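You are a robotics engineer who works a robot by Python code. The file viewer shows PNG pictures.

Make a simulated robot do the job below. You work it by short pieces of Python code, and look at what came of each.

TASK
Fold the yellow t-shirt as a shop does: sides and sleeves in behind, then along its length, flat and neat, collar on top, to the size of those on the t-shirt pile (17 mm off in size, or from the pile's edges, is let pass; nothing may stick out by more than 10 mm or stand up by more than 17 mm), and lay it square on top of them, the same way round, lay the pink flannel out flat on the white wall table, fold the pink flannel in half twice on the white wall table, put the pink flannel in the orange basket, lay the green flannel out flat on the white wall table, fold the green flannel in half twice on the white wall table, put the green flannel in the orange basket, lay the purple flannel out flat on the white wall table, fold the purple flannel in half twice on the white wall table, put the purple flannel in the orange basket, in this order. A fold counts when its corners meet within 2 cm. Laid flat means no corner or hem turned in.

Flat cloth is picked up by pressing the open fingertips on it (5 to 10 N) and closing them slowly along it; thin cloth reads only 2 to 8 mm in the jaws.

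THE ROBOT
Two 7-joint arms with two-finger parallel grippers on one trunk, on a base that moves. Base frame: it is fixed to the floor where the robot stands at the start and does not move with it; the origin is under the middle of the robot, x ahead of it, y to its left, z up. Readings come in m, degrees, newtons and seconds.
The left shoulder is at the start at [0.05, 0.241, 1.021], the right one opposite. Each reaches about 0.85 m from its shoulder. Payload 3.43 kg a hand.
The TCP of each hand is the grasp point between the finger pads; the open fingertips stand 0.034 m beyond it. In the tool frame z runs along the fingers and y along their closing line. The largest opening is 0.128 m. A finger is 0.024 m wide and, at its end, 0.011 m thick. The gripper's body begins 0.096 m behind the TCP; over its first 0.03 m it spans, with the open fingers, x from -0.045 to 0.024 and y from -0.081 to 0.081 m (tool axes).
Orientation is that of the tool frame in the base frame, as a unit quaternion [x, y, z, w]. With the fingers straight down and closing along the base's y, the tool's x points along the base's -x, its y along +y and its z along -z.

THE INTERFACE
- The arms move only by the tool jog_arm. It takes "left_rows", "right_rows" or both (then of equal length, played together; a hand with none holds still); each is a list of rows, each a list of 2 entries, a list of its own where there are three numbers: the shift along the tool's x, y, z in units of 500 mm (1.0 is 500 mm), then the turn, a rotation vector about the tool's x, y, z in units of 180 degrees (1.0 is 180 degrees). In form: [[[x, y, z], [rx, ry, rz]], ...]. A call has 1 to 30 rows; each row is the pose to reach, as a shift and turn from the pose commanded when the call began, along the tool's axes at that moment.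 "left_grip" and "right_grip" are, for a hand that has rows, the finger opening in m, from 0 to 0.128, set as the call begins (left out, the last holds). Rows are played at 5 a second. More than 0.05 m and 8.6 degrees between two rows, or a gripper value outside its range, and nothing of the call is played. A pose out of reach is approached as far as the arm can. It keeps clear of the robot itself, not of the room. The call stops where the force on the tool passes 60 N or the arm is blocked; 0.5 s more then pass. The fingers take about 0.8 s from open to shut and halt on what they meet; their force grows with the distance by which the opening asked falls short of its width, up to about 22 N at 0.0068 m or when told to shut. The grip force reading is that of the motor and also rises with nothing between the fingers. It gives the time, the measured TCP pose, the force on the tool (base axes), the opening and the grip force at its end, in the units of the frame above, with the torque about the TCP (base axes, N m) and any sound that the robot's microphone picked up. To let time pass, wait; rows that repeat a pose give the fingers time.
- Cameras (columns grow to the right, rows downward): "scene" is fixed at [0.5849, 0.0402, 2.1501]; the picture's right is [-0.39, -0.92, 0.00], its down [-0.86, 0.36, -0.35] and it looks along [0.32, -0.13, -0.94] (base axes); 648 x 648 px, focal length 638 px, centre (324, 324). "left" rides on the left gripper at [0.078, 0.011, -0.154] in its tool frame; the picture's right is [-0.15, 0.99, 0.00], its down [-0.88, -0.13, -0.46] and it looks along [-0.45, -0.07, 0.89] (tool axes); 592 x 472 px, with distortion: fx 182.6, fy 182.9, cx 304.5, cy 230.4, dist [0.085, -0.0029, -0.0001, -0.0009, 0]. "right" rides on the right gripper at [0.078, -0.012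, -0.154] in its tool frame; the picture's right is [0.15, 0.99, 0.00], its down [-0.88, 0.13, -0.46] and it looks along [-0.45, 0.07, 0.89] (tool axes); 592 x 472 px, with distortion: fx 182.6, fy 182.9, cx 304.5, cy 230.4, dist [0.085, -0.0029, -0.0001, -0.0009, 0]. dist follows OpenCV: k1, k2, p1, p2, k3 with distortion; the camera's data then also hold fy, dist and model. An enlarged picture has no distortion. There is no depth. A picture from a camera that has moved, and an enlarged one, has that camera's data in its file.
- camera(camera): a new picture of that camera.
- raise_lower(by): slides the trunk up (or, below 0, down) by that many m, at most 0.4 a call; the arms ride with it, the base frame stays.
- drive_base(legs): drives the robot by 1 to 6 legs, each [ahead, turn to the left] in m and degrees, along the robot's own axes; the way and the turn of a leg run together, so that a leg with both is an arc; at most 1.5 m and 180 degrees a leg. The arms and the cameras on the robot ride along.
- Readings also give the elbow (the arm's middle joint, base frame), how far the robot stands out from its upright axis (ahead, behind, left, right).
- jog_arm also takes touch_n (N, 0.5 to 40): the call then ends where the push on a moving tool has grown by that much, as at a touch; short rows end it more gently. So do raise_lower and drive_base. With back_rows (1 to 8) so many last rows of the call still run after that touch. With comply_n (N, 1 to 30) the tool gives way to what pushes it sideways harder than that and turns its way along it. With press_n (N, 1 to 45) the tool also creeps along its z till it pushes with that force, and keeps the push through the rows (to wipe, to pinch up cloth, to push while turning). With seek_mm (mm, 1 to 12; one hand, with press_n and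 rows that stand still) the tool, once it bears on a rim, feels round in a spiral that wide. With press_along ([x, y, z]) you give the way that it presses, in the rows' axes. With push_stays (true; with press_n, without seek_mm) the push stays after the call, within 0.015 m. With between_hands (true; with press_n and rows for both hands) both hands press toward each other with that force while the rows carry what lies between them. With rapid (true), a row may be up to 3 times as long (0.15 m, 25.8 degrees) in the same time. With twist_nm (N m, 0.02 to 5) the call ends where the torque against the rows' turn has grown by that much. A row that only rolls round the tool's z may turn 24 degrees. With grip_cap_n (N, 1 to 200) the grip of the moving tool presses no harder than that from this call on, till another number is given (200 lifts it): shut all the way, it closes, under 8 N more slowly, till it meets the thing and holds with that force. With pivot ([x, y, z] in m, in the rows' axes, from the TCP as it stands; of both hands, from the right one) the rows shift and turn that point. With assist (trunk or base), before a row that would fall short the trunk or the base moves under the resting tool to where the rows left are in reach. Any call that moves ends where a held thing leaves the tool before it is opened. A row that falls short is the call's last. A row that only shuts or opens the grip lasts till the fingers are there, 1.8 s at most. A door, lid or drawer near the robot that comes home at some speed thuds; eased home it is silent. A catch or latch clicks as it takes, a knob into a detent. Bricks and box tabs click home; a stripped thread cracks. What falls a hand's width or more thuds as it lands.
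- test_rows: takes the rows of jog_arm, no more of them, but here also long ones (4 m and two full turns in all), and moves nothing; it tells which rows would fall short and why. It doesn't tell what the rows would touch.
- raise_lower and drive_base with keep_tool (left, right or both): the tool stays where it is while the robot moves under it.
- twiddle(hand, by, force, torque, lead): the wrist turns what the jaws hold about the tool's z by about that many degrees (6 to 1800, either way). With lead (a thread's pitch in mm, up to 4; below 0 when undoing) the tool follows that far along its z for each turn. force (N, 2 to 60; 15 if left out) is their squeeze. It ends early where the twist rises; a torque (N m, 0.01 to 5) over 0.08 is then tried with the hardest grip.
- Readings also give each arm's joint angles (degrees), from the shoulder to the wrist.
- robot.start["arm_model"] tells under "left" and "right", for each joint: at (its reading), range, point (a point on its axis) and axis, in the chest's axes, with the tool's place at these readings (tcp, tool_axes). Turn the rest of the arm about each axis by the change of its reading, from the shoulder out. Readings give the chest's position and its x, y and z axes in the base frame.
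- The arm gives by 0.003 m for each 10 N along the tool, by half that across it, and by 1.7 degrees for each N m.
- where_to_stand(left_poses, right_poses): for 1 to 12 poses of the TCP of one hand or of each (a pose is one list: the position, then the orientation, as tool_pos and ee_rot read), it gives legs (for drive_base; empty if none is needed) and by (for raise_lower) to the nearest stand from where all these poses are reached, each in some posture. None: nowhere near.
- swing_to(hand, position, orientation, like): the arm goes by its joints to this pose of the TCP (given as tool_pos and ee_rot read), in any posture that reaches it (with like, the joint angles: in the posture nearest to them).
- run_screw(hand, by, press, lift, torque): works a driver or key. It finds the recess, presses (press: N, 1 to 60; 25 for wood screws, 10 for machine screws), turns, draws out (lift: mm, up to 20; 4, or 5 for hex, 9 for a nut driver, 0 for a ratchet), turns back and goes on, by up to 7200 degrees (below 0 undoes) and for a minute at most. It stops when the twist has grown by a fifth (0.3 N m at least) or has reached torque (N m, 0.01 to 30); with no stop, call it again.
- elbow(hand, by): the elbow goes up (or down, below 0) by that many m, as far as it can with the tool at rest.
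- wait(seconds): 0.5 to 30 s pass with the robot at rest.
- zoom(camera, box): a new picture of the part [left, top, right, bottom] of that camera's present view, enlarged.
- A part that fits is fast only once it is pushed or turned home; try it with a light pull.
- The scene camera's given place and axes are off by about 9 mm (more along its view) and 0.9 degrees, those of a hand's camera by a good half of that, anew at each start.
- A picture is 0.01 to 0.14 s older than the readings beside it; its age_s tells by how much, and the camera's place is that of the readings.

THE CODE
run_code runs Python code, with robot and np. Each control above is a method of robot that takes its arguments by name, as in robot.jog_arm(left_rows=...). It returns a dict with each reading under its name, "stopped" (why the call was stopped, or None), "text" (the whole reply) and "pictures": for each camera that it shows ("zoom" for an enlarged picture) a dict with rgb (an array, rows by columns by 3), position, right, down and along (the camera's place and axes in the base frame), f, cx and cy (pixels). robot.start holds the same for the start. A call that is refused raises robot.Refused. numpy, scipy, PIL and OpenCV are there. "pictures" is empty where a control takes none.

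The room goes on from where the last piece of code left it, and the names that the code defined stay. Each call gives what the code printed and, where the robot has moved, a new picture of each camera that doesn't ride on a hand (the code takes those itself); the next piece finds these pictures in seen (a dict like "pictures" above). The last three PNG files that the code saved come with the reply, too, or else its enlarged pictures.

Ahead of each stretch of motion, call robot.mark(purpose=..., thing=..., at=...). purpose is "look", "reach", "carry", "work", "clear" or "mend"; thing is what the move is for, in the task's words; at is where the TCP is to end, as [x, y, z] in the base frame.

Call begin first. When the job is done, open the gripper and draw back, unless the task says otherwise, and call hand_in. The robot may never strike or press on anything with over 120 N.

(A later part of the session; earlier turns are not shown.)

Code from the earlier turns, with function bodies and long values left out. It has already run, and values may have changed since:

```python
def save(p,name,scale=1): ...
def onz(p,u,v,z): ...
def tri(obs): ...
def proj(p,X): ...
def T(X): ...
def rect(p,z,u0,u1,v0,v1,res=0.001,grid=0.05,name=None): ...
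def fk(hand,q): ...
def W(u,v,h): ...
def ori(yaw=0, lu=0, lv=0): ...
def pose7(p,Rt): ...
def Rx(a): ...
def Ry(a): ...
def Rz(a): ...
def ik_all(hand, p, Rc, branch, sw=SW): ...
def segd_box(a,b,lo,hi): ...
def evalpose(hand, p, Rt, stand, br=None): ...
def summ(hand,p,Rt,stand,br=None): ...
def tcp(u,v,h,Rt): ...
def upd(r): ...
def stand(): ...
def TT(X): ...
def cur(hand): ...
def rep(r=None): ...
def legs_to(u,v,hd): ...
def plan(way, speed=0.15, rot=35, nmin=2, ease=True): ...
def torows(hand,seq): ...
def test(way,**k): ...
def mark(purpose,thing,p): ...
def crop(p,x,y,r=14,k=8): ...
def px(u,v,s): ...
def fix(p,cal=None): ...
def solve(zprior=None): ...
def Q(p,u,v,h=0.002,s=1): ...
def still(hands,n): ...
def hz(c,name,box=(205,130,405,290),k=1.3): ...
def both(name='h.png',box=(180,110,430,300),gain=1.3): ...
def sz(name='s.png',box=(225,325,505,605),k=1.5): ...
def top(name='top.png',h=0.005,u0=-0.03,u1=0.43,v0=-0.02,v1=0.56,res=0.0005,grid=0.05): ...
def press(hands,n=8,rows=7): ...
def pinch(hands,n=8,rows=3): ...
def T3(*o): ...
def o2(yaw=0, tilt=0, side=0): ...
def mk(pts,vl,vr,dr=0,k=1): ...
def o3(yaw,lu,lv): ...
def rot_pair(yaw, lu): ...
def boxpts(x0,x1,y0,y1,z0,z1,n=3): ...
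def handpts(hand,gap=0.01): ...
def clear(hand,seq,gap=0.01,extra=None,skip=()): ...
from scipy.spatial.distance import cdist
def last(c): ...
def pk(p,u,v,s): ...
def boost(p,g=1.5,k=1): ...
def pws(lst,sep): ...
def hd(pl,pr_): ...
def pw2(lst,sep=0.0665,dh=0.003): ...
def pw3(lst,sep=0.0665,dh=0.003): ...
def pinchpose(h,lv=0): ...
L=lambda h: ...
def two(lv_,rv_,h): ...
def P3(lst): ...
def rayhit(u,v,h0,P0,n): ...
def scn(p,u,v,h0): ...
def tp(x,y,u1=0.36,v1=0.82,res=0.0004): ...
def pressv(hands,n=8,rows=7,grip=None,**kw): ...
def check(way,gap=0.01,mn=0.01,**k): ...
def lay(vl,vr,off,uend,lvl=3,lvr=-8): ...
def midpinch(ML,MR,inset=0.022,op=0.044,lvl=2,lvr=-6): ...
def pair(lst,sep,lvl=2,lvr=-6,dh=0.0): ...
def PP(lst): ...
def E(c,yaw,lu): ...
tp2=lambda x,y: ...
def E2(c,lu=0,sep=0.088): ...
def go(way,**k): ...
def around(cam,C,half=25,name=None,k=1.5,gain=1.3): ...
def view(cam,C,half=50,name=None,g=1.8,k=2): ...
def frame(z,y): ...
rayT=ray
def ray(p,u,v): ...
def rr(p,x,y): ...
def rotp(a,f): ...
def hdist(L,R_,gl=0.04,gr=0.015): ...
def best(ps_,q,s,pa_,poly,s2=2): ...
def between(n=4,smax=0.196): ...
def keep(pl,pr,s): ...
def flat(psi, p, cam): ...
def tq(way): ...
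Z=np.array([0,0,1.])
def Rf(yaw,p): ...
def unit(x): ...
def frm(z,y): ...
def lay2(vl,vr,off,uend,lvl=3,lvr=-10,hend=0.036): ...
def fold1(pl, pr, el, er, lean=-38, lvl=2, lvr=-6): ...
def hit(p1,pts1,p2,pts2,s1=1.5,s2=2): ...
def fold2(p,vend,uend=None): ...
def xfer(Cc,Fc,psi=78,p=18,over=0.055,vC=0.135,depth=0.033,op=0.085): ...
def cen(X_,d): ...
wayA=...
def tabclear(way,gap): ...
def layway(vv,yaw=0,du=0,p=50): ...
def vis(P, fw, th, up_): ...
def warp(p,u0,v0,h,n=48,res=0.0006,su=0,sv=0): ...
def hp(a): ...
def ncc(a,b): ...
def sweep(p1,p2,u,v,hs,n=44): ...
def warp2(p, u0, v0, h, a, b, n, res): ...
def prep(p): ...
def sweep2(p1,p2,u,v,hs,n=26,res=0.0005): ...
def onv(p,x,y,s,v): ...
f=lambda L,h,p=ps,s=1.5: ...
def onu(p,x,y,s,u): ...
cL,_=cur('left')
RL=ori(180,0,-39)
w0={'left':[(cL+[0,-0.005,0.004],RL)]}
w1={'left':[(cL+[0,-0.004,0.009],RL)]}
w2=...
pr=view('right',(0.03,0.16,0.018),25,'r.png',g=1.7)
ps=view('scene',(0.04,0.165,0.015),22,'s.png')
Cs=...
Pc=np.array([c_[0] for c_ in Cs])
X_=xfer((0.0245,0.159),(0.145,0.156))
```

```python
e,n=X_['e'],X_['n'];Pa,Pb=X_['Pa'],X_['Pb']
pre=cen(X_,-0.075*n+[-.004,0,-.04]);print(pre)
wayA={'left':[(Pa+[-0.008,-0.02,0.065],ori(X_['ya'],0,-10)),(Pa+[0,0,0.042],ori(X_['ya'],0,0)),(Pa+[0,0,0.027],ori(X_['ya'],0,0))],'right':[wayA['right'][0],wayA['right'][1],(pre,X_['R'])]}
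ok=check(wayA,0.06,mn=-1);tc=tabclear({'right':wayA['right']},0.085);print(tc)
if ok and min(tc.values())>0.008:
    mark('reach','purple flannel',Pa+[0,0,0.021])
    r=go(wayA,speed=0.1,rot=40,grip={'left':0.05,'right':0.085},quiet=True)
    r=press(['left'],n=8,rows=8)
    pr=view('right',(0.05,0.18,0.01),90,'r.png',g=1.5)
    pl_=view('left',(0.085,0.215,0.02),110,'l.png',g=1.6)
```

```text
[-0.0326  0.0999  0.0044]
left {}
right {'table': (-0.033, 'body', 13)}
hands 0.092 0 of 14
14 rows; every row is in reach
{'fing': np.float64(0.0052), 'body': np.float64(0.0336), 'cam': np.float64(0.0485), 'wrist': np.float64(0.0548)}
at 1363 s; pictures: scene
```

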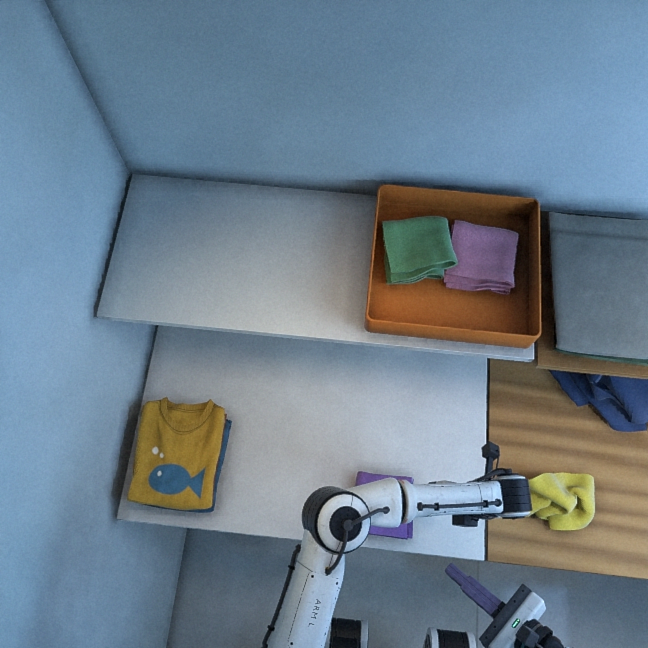

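```python
wayA['right'][0]=(np.array([-0.044,0.082,0.046]),wayA['right'][0][1]);wayA['right'][1]=(np.array([-0.05,0.1,0.026]),wayA['right'][1][1])
ok=check(wayA,0.06,mn=-1);tc=tabclear({'right':wayA['right']},0.085);print(tc)
if ok and min(tc.values())>0.008:
    mark('reach','purple flannel',Pa+[0,0,0.021])
    r=go(wayA,speed=0.1,rot=40,grip={'left':0.05,'right':0.085},quiet=True)
    r=press(['left'],n=8,rows=8)
    pr=view('right',(0.05,0.18,0.01),90,'r.png',g=1.5)
    pl_=view('left',(0.085,0.215,0.02),110,'l.png',g=1.6)
```

```text
left {}
right {'table': (-0.033, 'body', 13)}
hands 0.093 0 of 14
14 rows; every row is in reach
{'fing': np.float64(0.0157), 'body': np.float64(0.0375), 'cam': np.float64(0.0485), 'wrist': np.float64(0.0548)}
stopped: None t 1367.9 {'left_mean force': [3.53, 1.09, 4.89], 'right_mean force': [1.4, 0.85, 1.63], "left joints allow a turn about the tool's z of": [60.0, -280.0], 'stops so far': 1}
stand [-0.334  0.13  -0.1    1.137] out [0.55, 0.28, 0.42, 0.55]
left tip [0.112  0.2226 0.021 ] z [ 0. -0. -1.] x [ 1.   -0.02  0.  ] gap 0.0499 gf 0.8 F [2.3 1.8 5.7] el [0.   0.49 0.39] q [  94   25 -110   97   90  -71 -110]
right tip [-0.0322  0.1002  0.0042] z [ 0.2   0.93 -0.31] x [ 0.98 -0.21 -0.  ] gap 0.0848 gf 0.0 F [1.4 1.2 1.7] el [-0.3  -0.34  0.17] q [ -9  50 -35 116 -70  33   3]
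at 1368 s; pictures: scene, r.png, l.png
```

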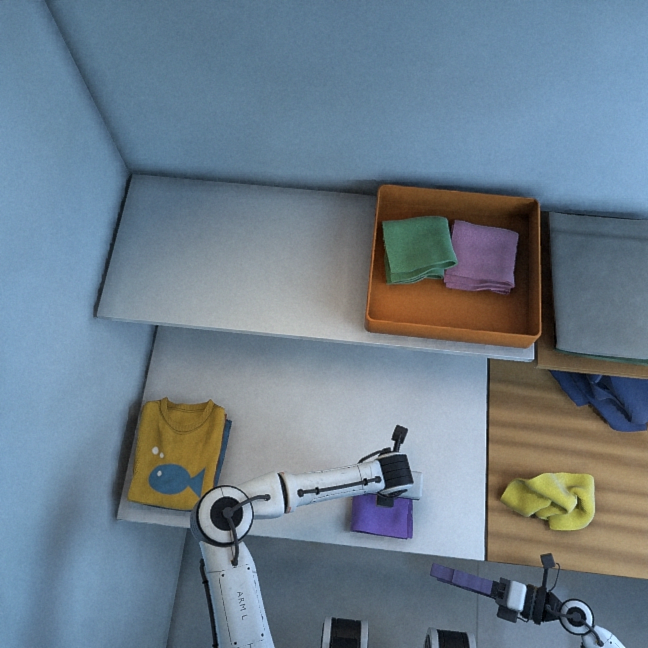

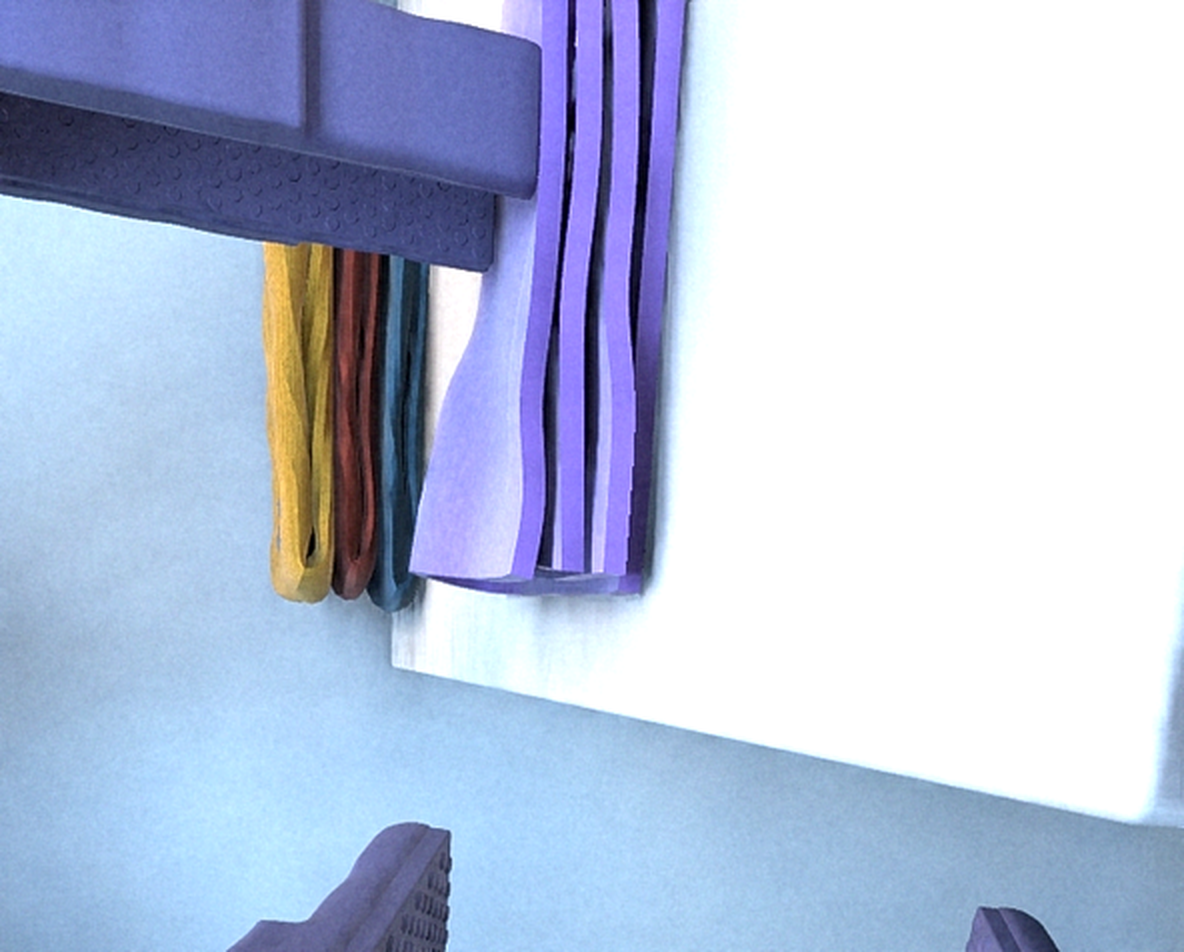

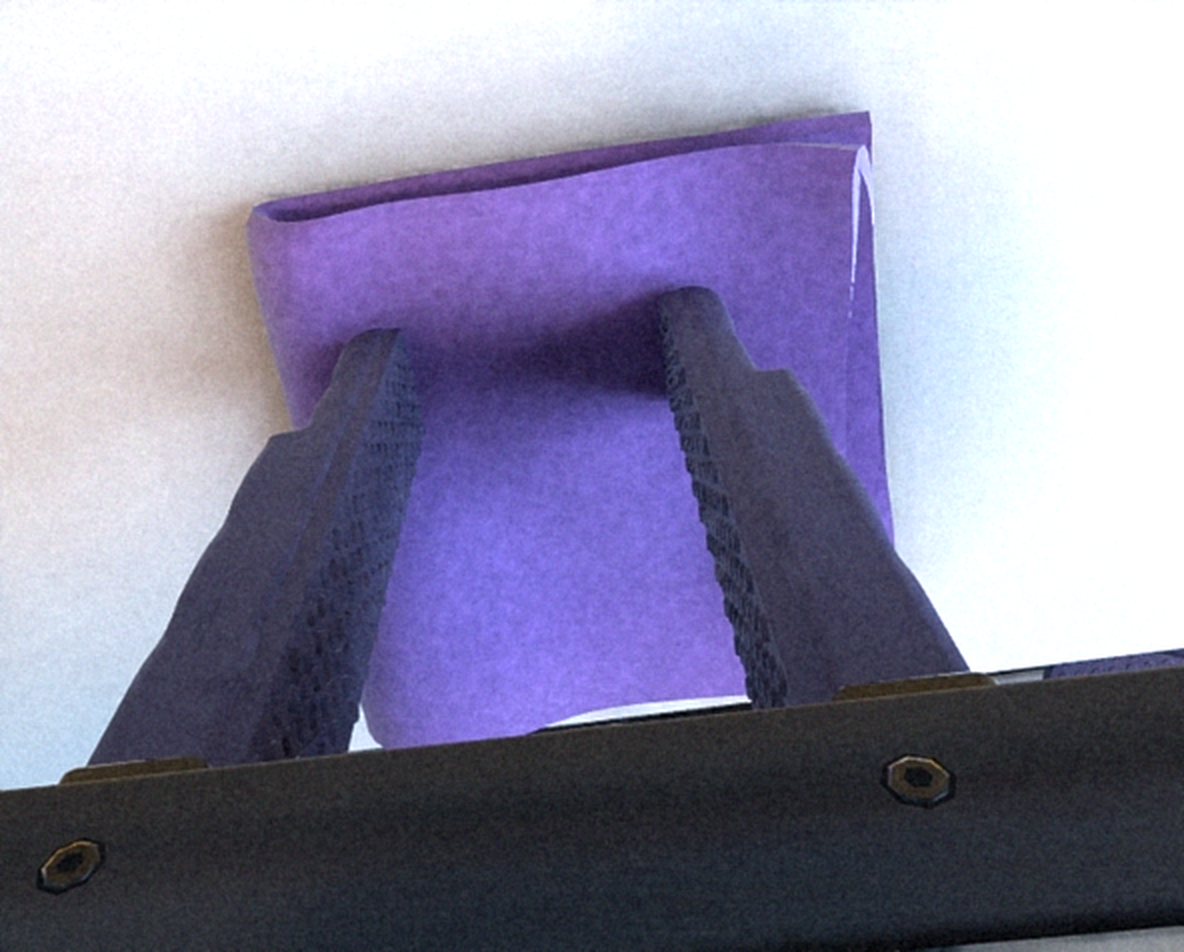

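```python
c=cur('left')[0]
way={'left':[(np.array([Pb[0],Pb[1],c[2]]),ori(X_['yb'],0,0))]}
if check(way,0.06,mn=-1):
    mark('carry','purple flannel',way['left'][0][0])
    r=go(way,speed=0.05,press_n=7)
    pr=view('right',(0.0,0.17,0.0),110,'r.png',g=1.5)
    ps=view('scene',(0.0,0.17,0.01),70,'s.png')
```

```text
left {}
hands 0.053 4 of 5
5 rows; every row is in reach
stopped: None t 1370.5 {"left joints allow a turn about the tool's z of": [60.0, -280.0], 'stops so far': 1}
stand [-0.334  0.13  -0.1    1.137] out [0.48, 0.28, 0.4, 0.55]
left tip [0.0433 0.1815 0.0191] z [-0.  0. -1.] x [ 0.98 -0.2  -0.  ] gap 0.0497 gf 0.1 F [4.3 4.4 5.1] el [0.01 0.46 0.39] q [  93   21 -110  108   87  -71 -105]
right tip [-0.0322  0.1002  0.0042] z [ 0.2   0.93 -0.31] x [ 0.98 -0.21 -0.  ] gap 0.0848 gf 0.1 F [1.3 2.4 0.4] el [-0.3  -0.34  0.17] q [ -9  50 -35 116 -70  33   3]
at 1371 s; pictures: scene, r.png, s.png
```

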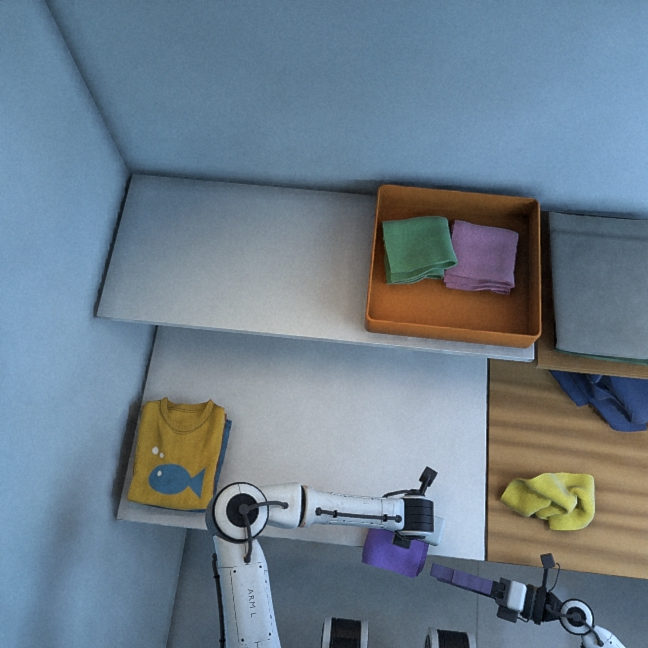

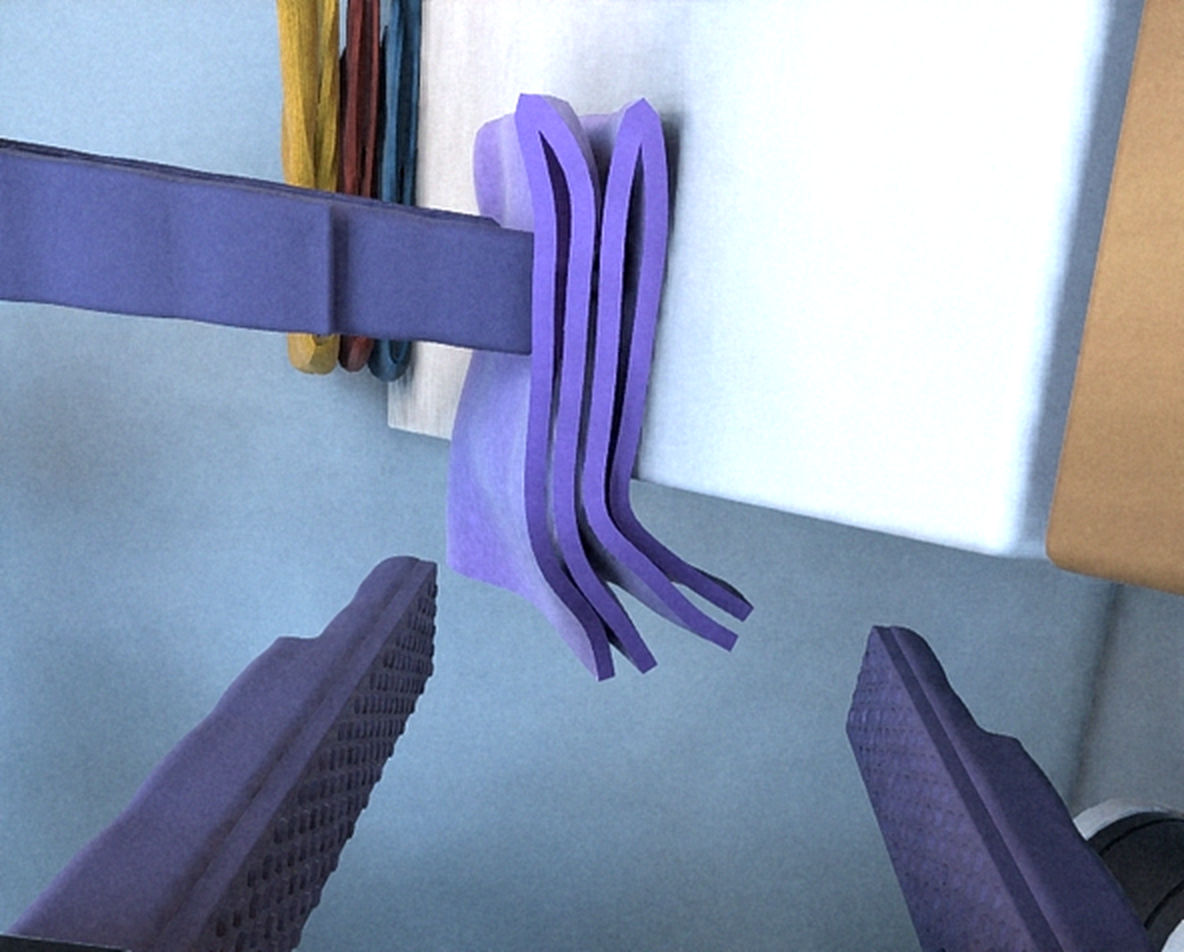

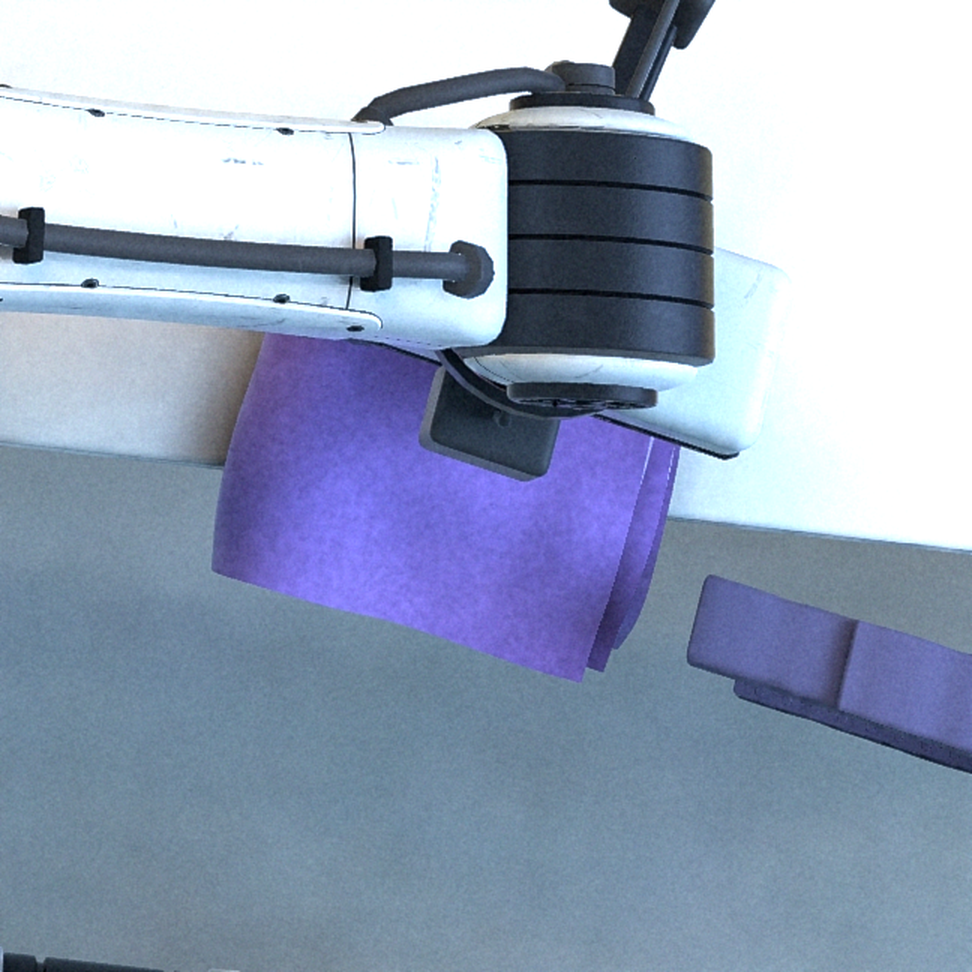

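```python
def onn(p,x,y,s,off=0):
    o,d=rayT(p,x,y,s);C1=np.array([-0.055,0.135,0]);t=(n@C1+off-n@o)/(n@d);return np.round(o+d*t,4)
print('top',T3(pk(ps,583,682,1.5),pk(pr,603,680,2)),'second',T3(pk(ps,604,671,1.5),pk(pr,648,669,2)))
print('third',onn(pr,733,645,2,-0.008),'bottom',onn(pr,749,612,2,0.0),onn(pr,749,612,2,0.005),onn(pr,690,575,2),onn(pr,632,520,2))
offs=[-0.045*n+[.003,0,-.05],[.008,0,-.05],[.007,0,-.037],[.0015,0,-.028],[-.002,0,-.017],[-.003,0,.001]]
wayG={'right':[(cen(X_,d),X_['R']) for d in offs]}
print([np.round(X_['Lf']+np.array(d),3).tolist() for d in offs])
check(wayG,0.085,mn=-1);print(tabclear(wayG,0.085))
```

```text
top (array([-0.0484,  0.1399,  0.0019]), [0.0005, 0.0005]) second (array([-0.0444,  0.1329, -0.0068]), [0.0009, 0.0009])
third [-0.0352  0.1226 -0.0233] bottom [-0.0287  0.1294 -0.0295] [-0.0296  0.1347 -0.0319] [-0.0203  0.1276 -0.0131] [-0.0086  0.1251  0.0023]
[[-0.022, 0.116, -0.046], [-0.008, 0.16, -0.046], [-0.009, 0.16, -0.033], [-0.014, 0.16, -0.024], [-0.018, 0.16, -0.013], [-0.019, 0.16, 0.005]]
right {'table': (-0.043, 'body', 3)}
hands 0.016 6 of 7
7 rows; every row is in reach
*** NOT OK
{'fing': np.float64(0.0039), 'body': np.float64(0.0085), 'cam': np.float64(0.0385), 'wrist': np.float64(0.0298)}
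at 1371 s; pictures: scene
```

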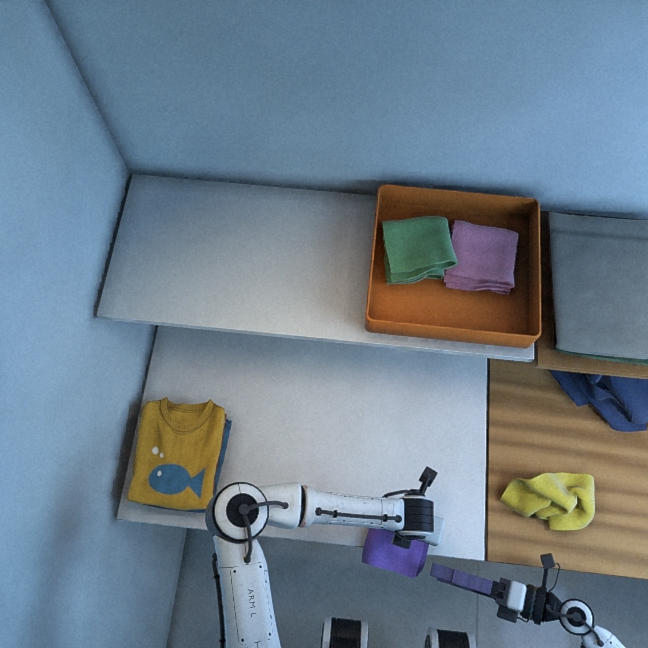

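```python
mark('reach','purple flannel',wayG['right'][-1][0])
r=go(wayG,speed=0.05)
pr=view('right',(0.0,0.17,0.01),110,'r.png',g=1.6)
ps=view('scene',(0.0,0.17,0.01),70,'s.png')
```

```text
stopped: None t 1374.4 {"right joints allow a turn about the tool's z of": [140.0, -210.0], 'stops so far': 1}
stand [-0.334  0.13  -0.1    1.137] out [0.48, 0.28, 0.4, 0.52]
left tip [0.043  0.1813 0.0192] z [-0.01 -0.   -1.  ] x [ 0.98 -0.2  -0.01] gap 0.0499 gf 0.1 F [4.  3.9 6.5] el [0.01 0.46 0.39] q [  93   21 -110  108   87  -71 -105]
right tip [-0.0163  0.1725  0.0458] z [ 0.2   0.93 -0.31] x [ 0.98 -0.21 -0.  ] gap 0.0848 gf 0.2 F [ 1.1 -0.7  0.7] el [-0.25 -0.32  0.15] q [  5  44 -48 122 -96  29  35]
at 1374 s; pictures: scene, r.png, s.png
```

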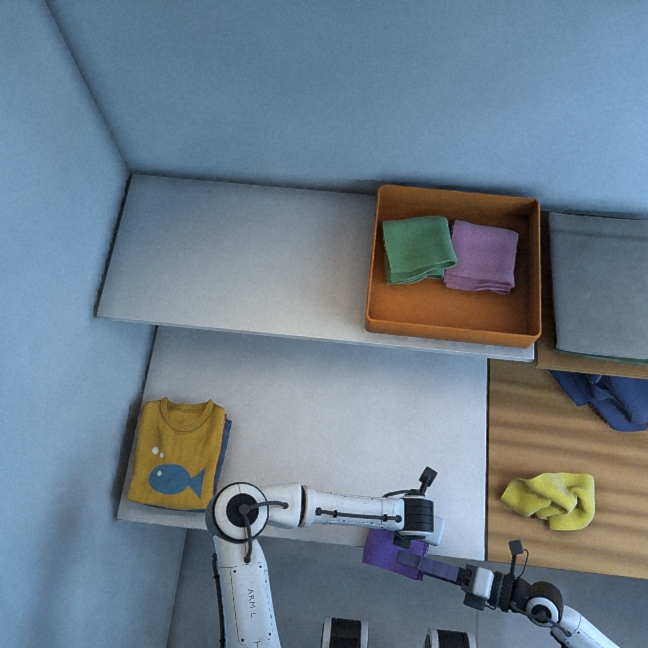

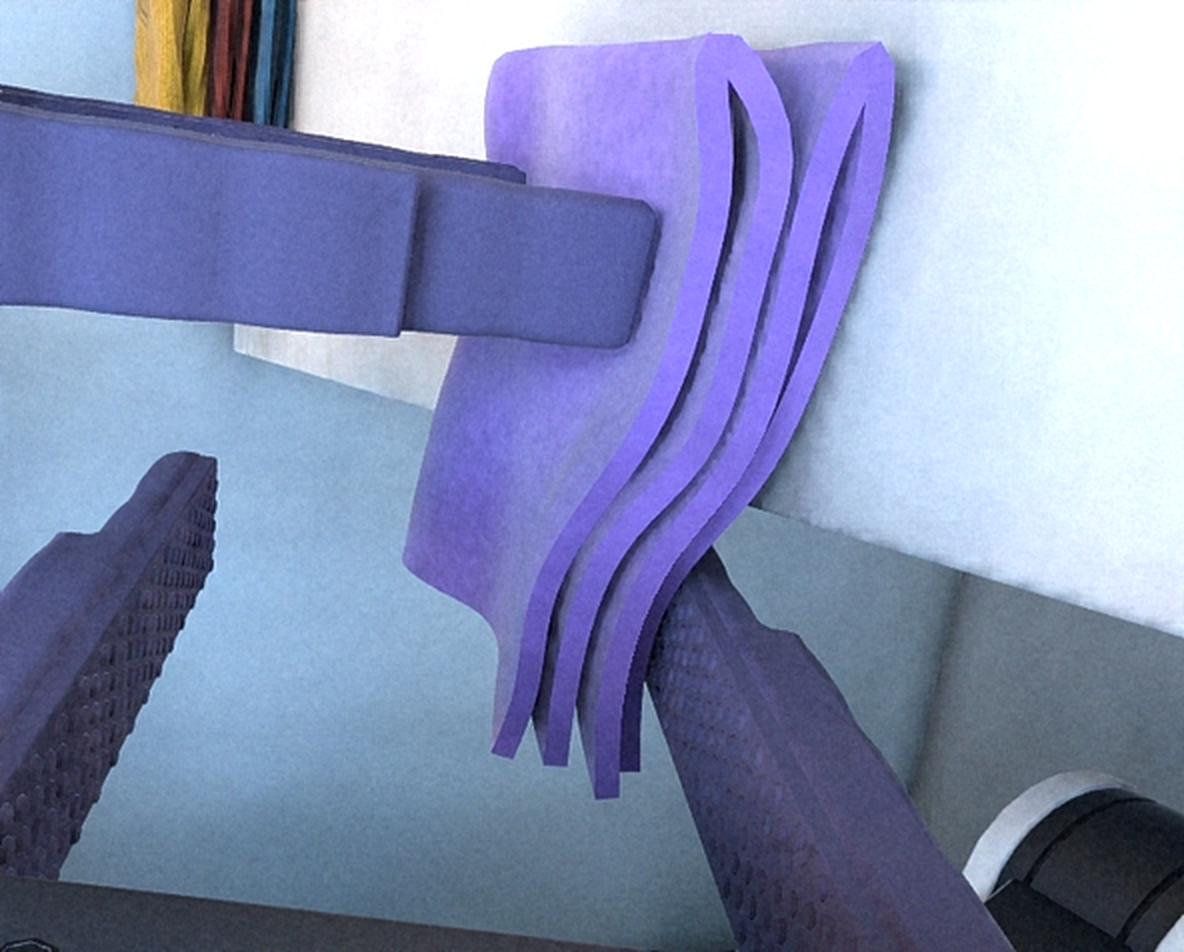

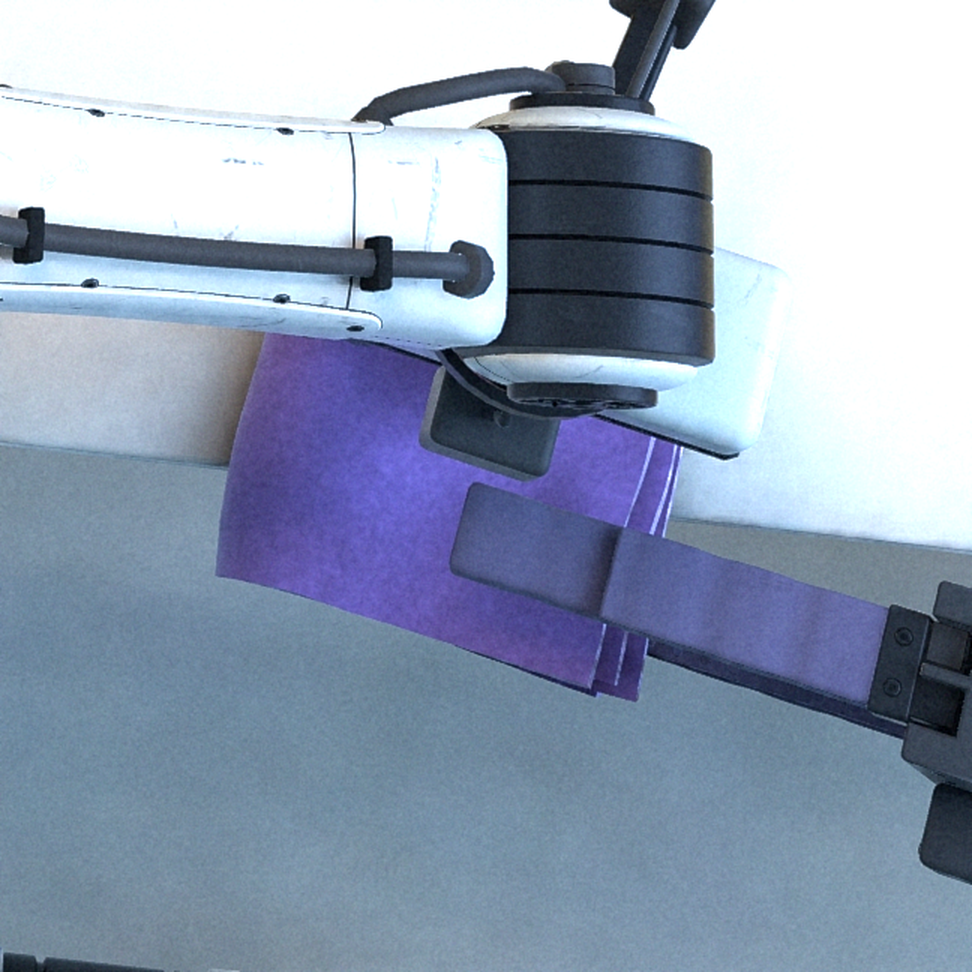

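```python
cR,R_=cur('right');up=X_['up']
Lf_now=cR-0.0425*up
cF=Lf_now+0.006*Z+0.0045*up
way={'right':[(cR-0.003*up,X_['R']),(cF,X_['R'])]}
mark('reach','purple flannel',cF)
r=go(way,speed=[0.015,0.06],grip={'right':0.0},hold=5,ease=False)
ps=view('scene',(0.0,0.17,0.01),70,'s.png')
pr=view('right',(0.0,0.17,0.01),110,'r.png')
```

```text
stopped: None t 1376.9 {'left_mean force': [4.57, 0.94, 6.05], 'right_mean force': [-0.15, 0.45, 0.61], "right joints allow a turn about the tool's z of": [290.0, -190.0], 'stops so far': 1}
stand [-0.334  0.13  -0.1    1.137] out [0.48, 0.28, 0.4, 0.52]
left tip [0.0428 0.1812 0.0192] z [-0.01 -0.   -1.  ] x [ 0.98 -0.2  -0.01] gap 0.0499 gf 0.1 F [3.6 3.3 6.1] el [0.01 0.46 0.39] q [  93   21 -110  108   87  -71 -105]
right tip [-0.0186  0.1617  0.0157] z [ 0.2   0.93 -0.31] x [ 0.98 -0.21  0.  ] gap 0.011 gf 22.1 F [-0.7  0.5  0.9] el [-0.26 -0.32  0.15] q [  2  44 -47 117 -87  28  22]
at 1377 s; pictures: scene, s.png, r.png
```

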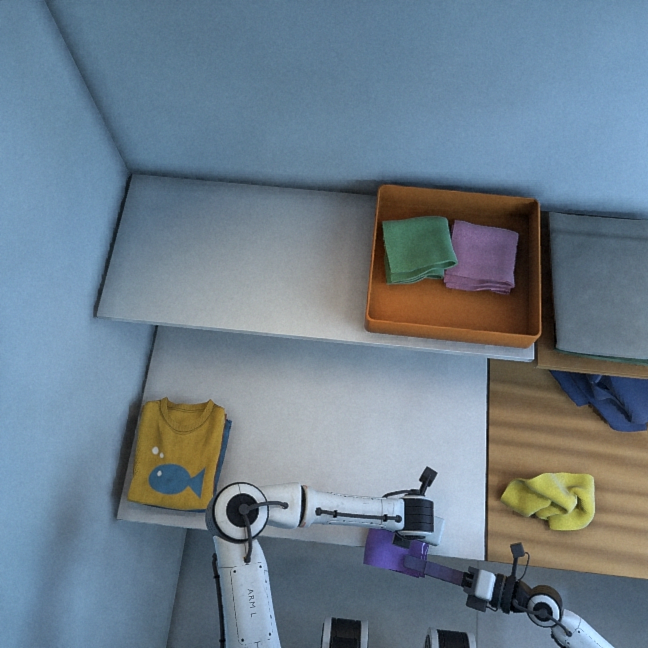

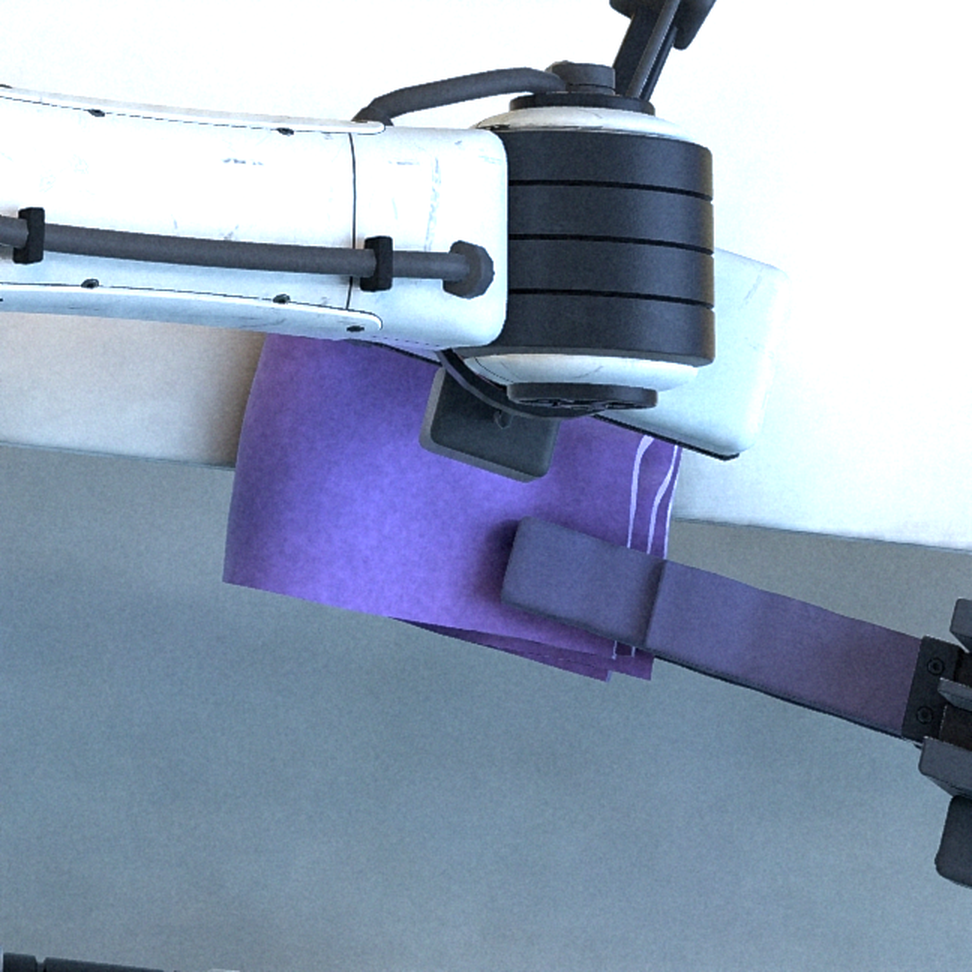

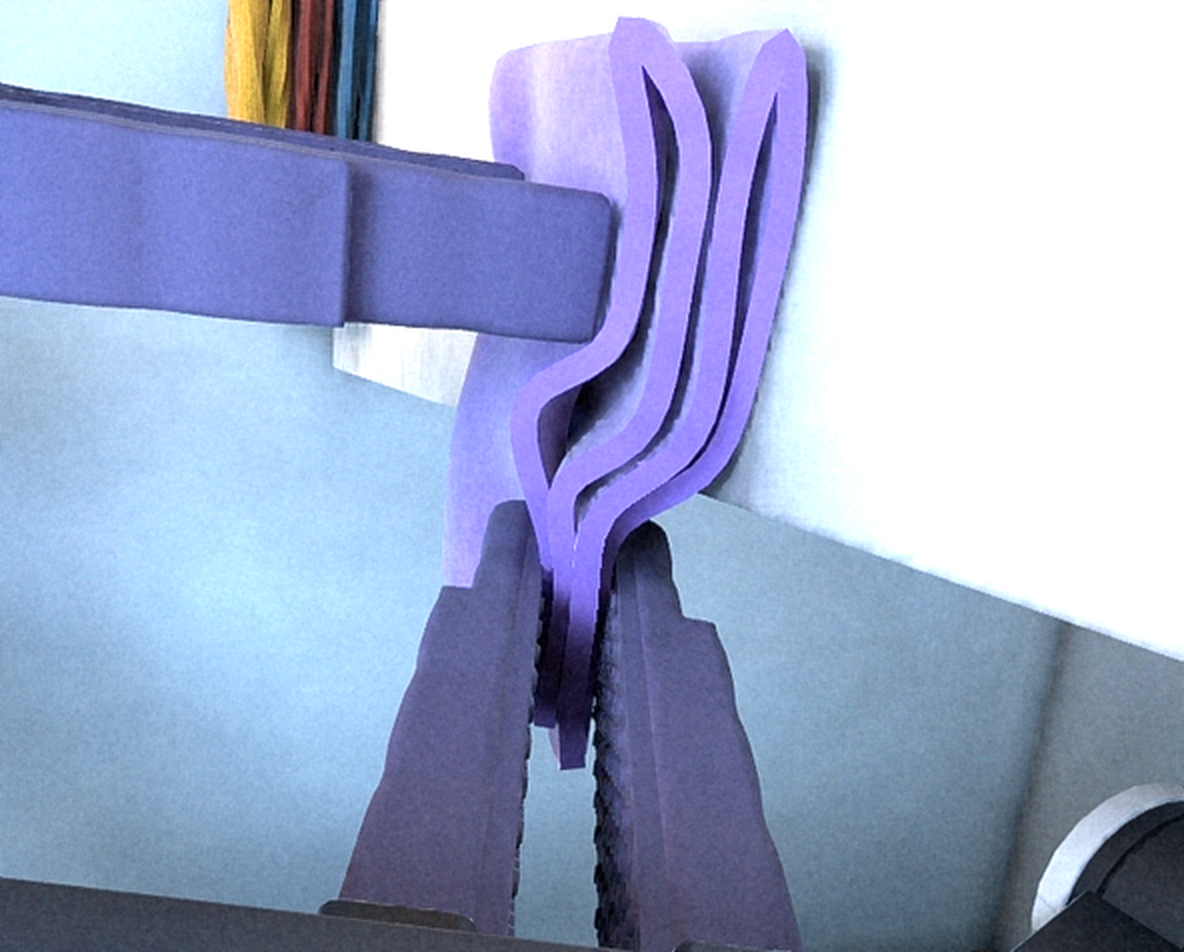

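```python
cL,RL=cur('left');cR,RR=cur('right')
way={'left':[(cL+[.003,.005,.03],ori(168,0,3)),((.07,.24,.09),ori(170,-10,15)),((.09,.32,.14),ori(190,-22,28)),((.10,.34,.19),ori(200,-32,38)),((.12,.33,.23),ori(205,-38,42)),((.13,.345,.34),ori(200,-42,35)),((0.14,0.345,0.44),ori(195,-45,28))],
     'right':[(cR+[0,0,0.002],X_['R']),((-0.008,0.158,0.04),Rf(60,24)),((0.025,0.15,0.10),Rf(50,42)),((0.065,0.145,0.165),Rf(35,54)),((0.10,0.14,0.23),Rf(20,58)),((0.125,0.13,0.36),Rf(16,57)),((0.145,0.12,0.48),Rf(14,56))]}
ok=check(way,0.05,mn=-1);print(tabclear({'right':way['right']},0.011))
if ok:
    mark('carry','purple flannel',(0.145,0.12,0.48))
    r=go(way,speed=0.13,rot=30)
    pr=view('right',cur('right')[0]+[0.02,0,-0.04],110,'r.png')
    pl_=view('left',cur('right')[0]+[0.02,0,-0.04],80,'l.png')
```

```text
left {}
right {'table': (-0.022, 'body', 0)}
hands 0.033 0 of 23
23 rows; every row is in reach
{'fing': np.float64(0.0084), 'body': np.float64(0.0275), 'cam': np.float64(0.0663), 'wrist': np.float64(0.0622)}
stopped: None t 1382.8 {"left joints allow a turn about the tool's z of": [40.0, -300.0], "right joints allow a turn about the tool's z of": [20.0, -320.0], 'stops so far': 1}
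stand [-0.334  0.13  -0.1    1.137] out [0.5, 0.28, 0.6, 0.38]
left tip [0.1401 0.3436 0.4395] z [ 0.62 -0.47 -0.63] x [0.77 0.22 0.6 ] gap 0.0499 gf 0.0 F [ 0.1  1.8 -0.7] el [-0.19  0.66  0.44] q [ 123   72  -80  116  107  -72 -126]
right tip [0.1439 0.1215 0.4796] z [ 0.55  0.14 -0.83] x [ 0.24 -0.97 -0.  ] gap 0.0108 gf 21.2 F [-0.6 -0.1 -0.5] el [-0.05 -0.18  0.57] q [127  16 -74  87 -85 100 150]
at 1384 s; pictures: scene, r.png, l.png
```

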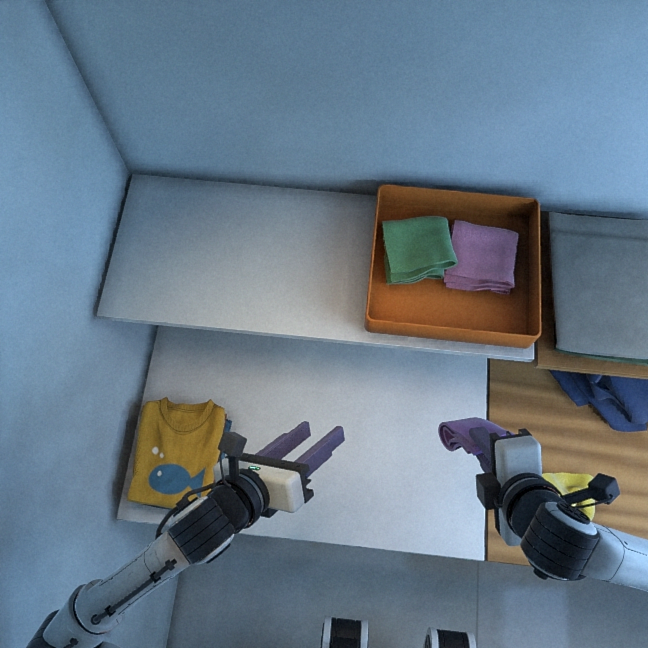

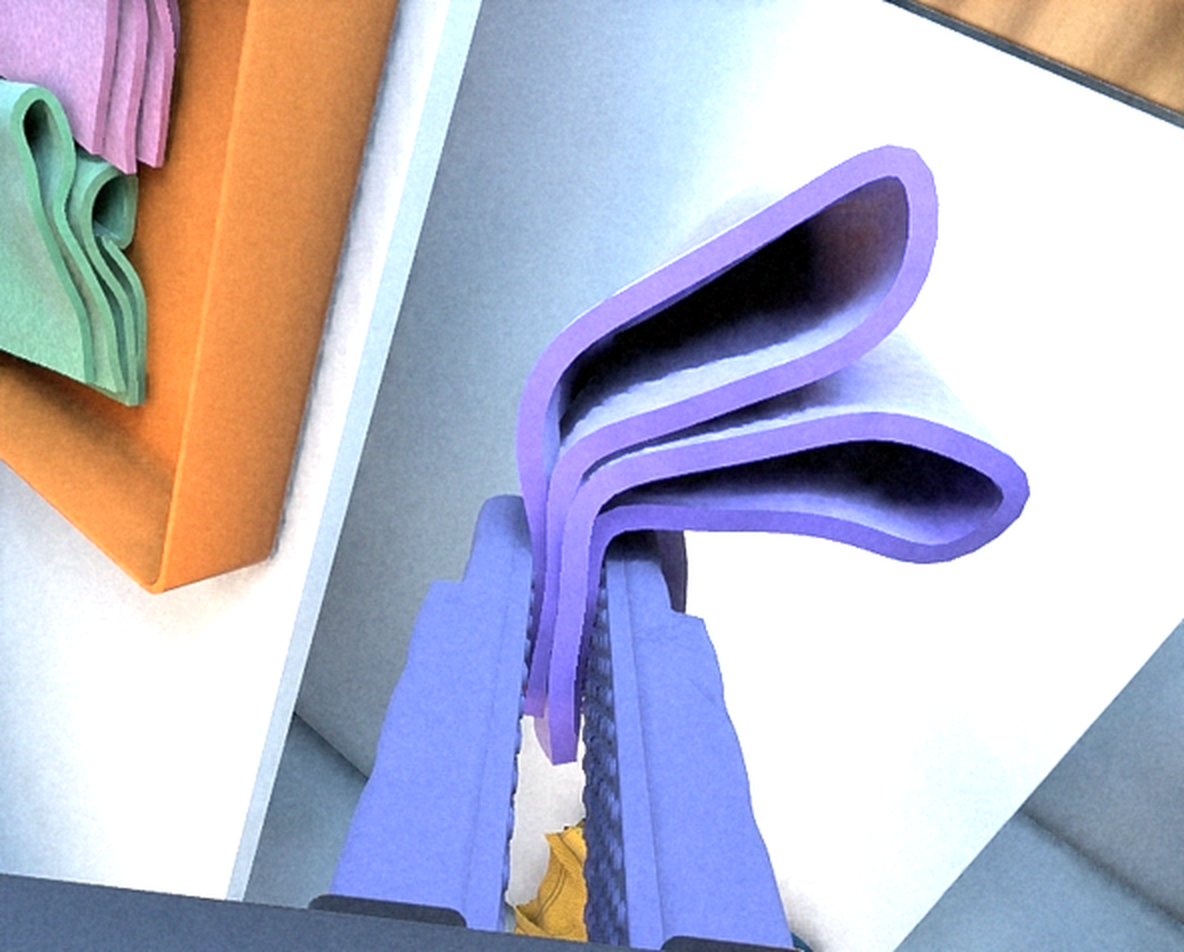

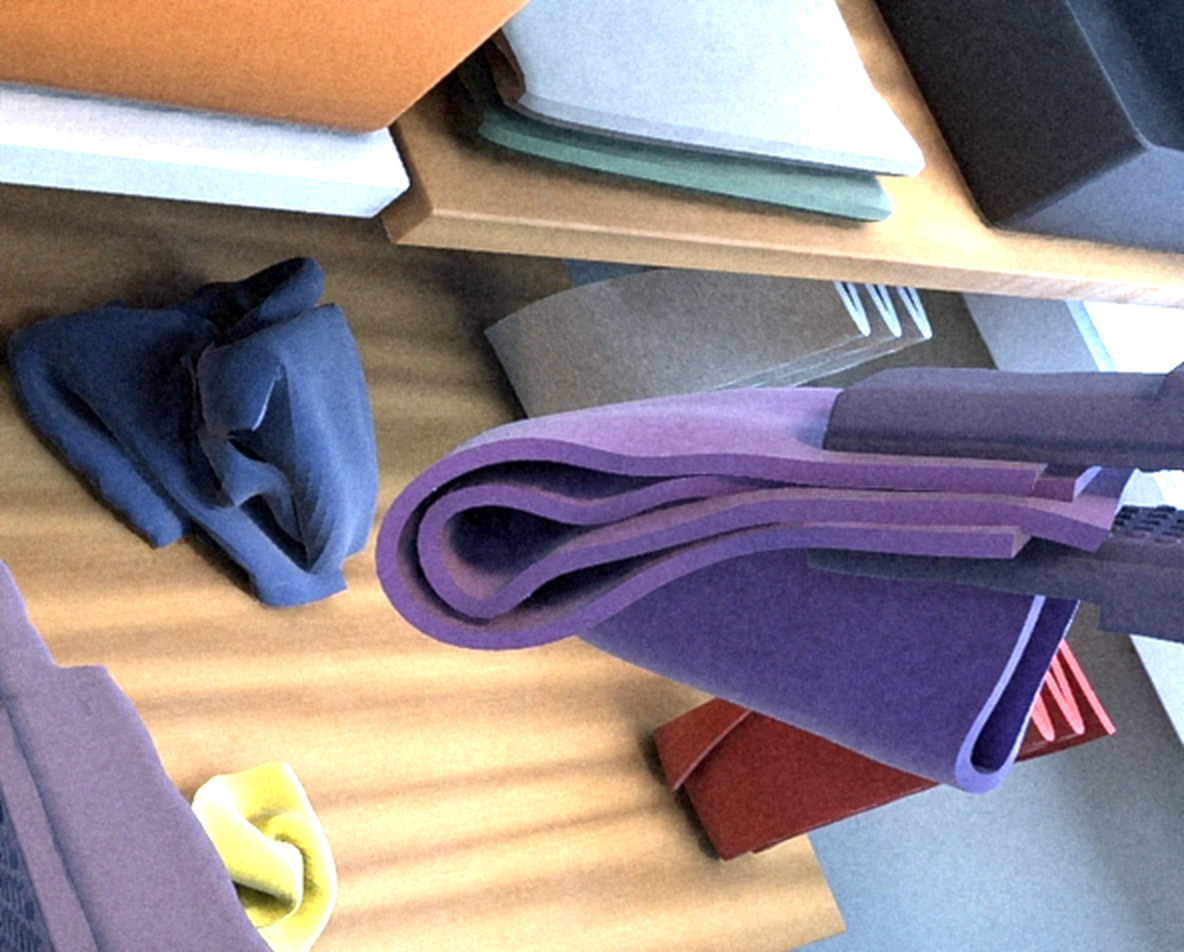

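```python
def layP(vv,uend,p,yaw=0):
    P=[(0.075,-0.016,0.51),(0.082,-0.016,0.478),(0.07,-0.015,0.463),(0.046,-0.012,0.448),(0.024,-0.008,0.425),(0.011,-0.005,0.406),(0.004,-0.002,0.394),(0,0,0.386)]
    return [(np.array([uend+du,vv+dv,h]),Rf(yaw,p)) for du,dv,h in P]
for fw in (0.12,0.145,0.165):
  for up_ in (0.08,):
    for yaw,p in ((0,60),(0,66),(5,63)):
        L_=layP(0.125,0.412,p,yaw)
        out=[(L_[-1][0]+[-0.006,0,0.012],Rf(yaw,p+2)),(L_[-1][0]+[-0.018,0,0.04],Rf(yaw+5,p+4)),(L_[-1][0]+[-0.04,0,0.09],Rf(yaw+15,p))]
        w={'right':vis([(np.array([0.40,0.115,0.55]),Rf(yaw+5,p-3))]+L_+out,fw,0,up_)}
        print(fw,up_,yaw,p,tq(w))
```

```text
0.12 0.08 0 60 row 8: the arm would meet the robot's body; short by 0.013 m and 1.0 degrees; another posture of the arm reach
0.12 0.08 0 66 row 7: the arm is stretched; short by 0.019 m and 1.0 degrees; another posture of the arm reaches the last pos
0.12 0.08 5 63 row 8: the arm is stretched; short by 0.028 m and 2.0 degrees; another posture of the arm reaches the last pos
0.145 0.08 0 60 ok
0.145 0.08 0 66 row 7: the arm is stretched; short by 0.02 m and 1.0 degrees; another posture of the arm reaches the last pose
0.145 0.08 5 63 row 8: the arm is stretched; short by 0.018 m and 1.0 degrees; another posture of the arm reaches the last pos
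0.165 0.08 0 60 ok
0.165 0.08 0 66 row 7: the arm is stretched; short by 0.016 m and 1.0 degrees; another posture of the arm reaches the last pos
0.165 0.08 5 63 ok
at 1384 s; pictures: scene
```

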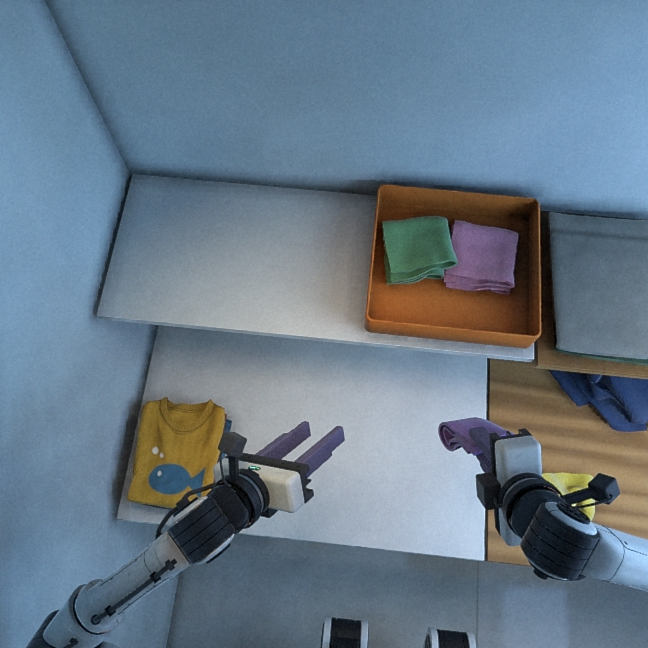

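```python
mark('carry','purple flannel',(0.315,0.12,0.565))
r=upd(robot.raise_lower(by=0.085));rep(r)
r=upd(robot.drive_base(legs=[[0.17,0]]));rep(r)
pr=view('right',(0.45,0.15,0.37),35,'r.png',g=1.5)
pl_=view('left',(0.45,0.15,0.37),35,'l.png',g=1.5)
ps=view('scene',(0.48,0.14,0.37),55,'s.png')
```

```text
stopped: None t 1385.3 {'stops so far': 1}
stand [-0.334  0.13  -0.1    1.22 ] out [0.5, 0.28, 0.6, 0.38]
left tip [0.141  0.3438 0.5232] z [ 0.62 -0.47 -0.63] x [0.77 0.22 0.6 ] gap 0.0499 gf 0.1 F [ 0.3  2.9 -0.9] el [-0.19  0.66  0.53] q [ 124   72  -82  116  108  -71 -126]
right tip [0.1447 0.1213 0.5638] z [ 0.55  0.13 -0.83] x [ 0.24 -0.97  0.  ] gap 0.0108 gf 21.8 F [ 0.5  1.8 -0.1] el [-0.05 -0.18  0.65] q [127  16 -74  86 -85 100 150]
stopped: None t 1387.6 {'stops so far': 1}
stand [-0.165  0.13   0.1    1.22 ] out [0.5, 0.28, 0.59, 0.37]
left tip [0.3093 0.3448 0.5238] z [ 0.62 -0.47 -0.63] x [0.77 0.23 0.6 ] gap 0.0499 gf 0.0 F [-0.3  1.8 -0.9] el [-0.03  0.66  0.53] q [ 124   72  -82  115  108  -71 -126]
right tip [0.3133 0.1225 0.565 ] z [ 0.54  0.13 -0.83] x [ 0.24 -0.97  0.01] gap 0.0108 gf 21.9 F [-1.8  0.4 -0.5] el [ 0.12 -0.18  0.65] q [128  16 -74  86 -84 100 150]
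at 1388 s; pictures: scene, r.png, l.png, s.png
```

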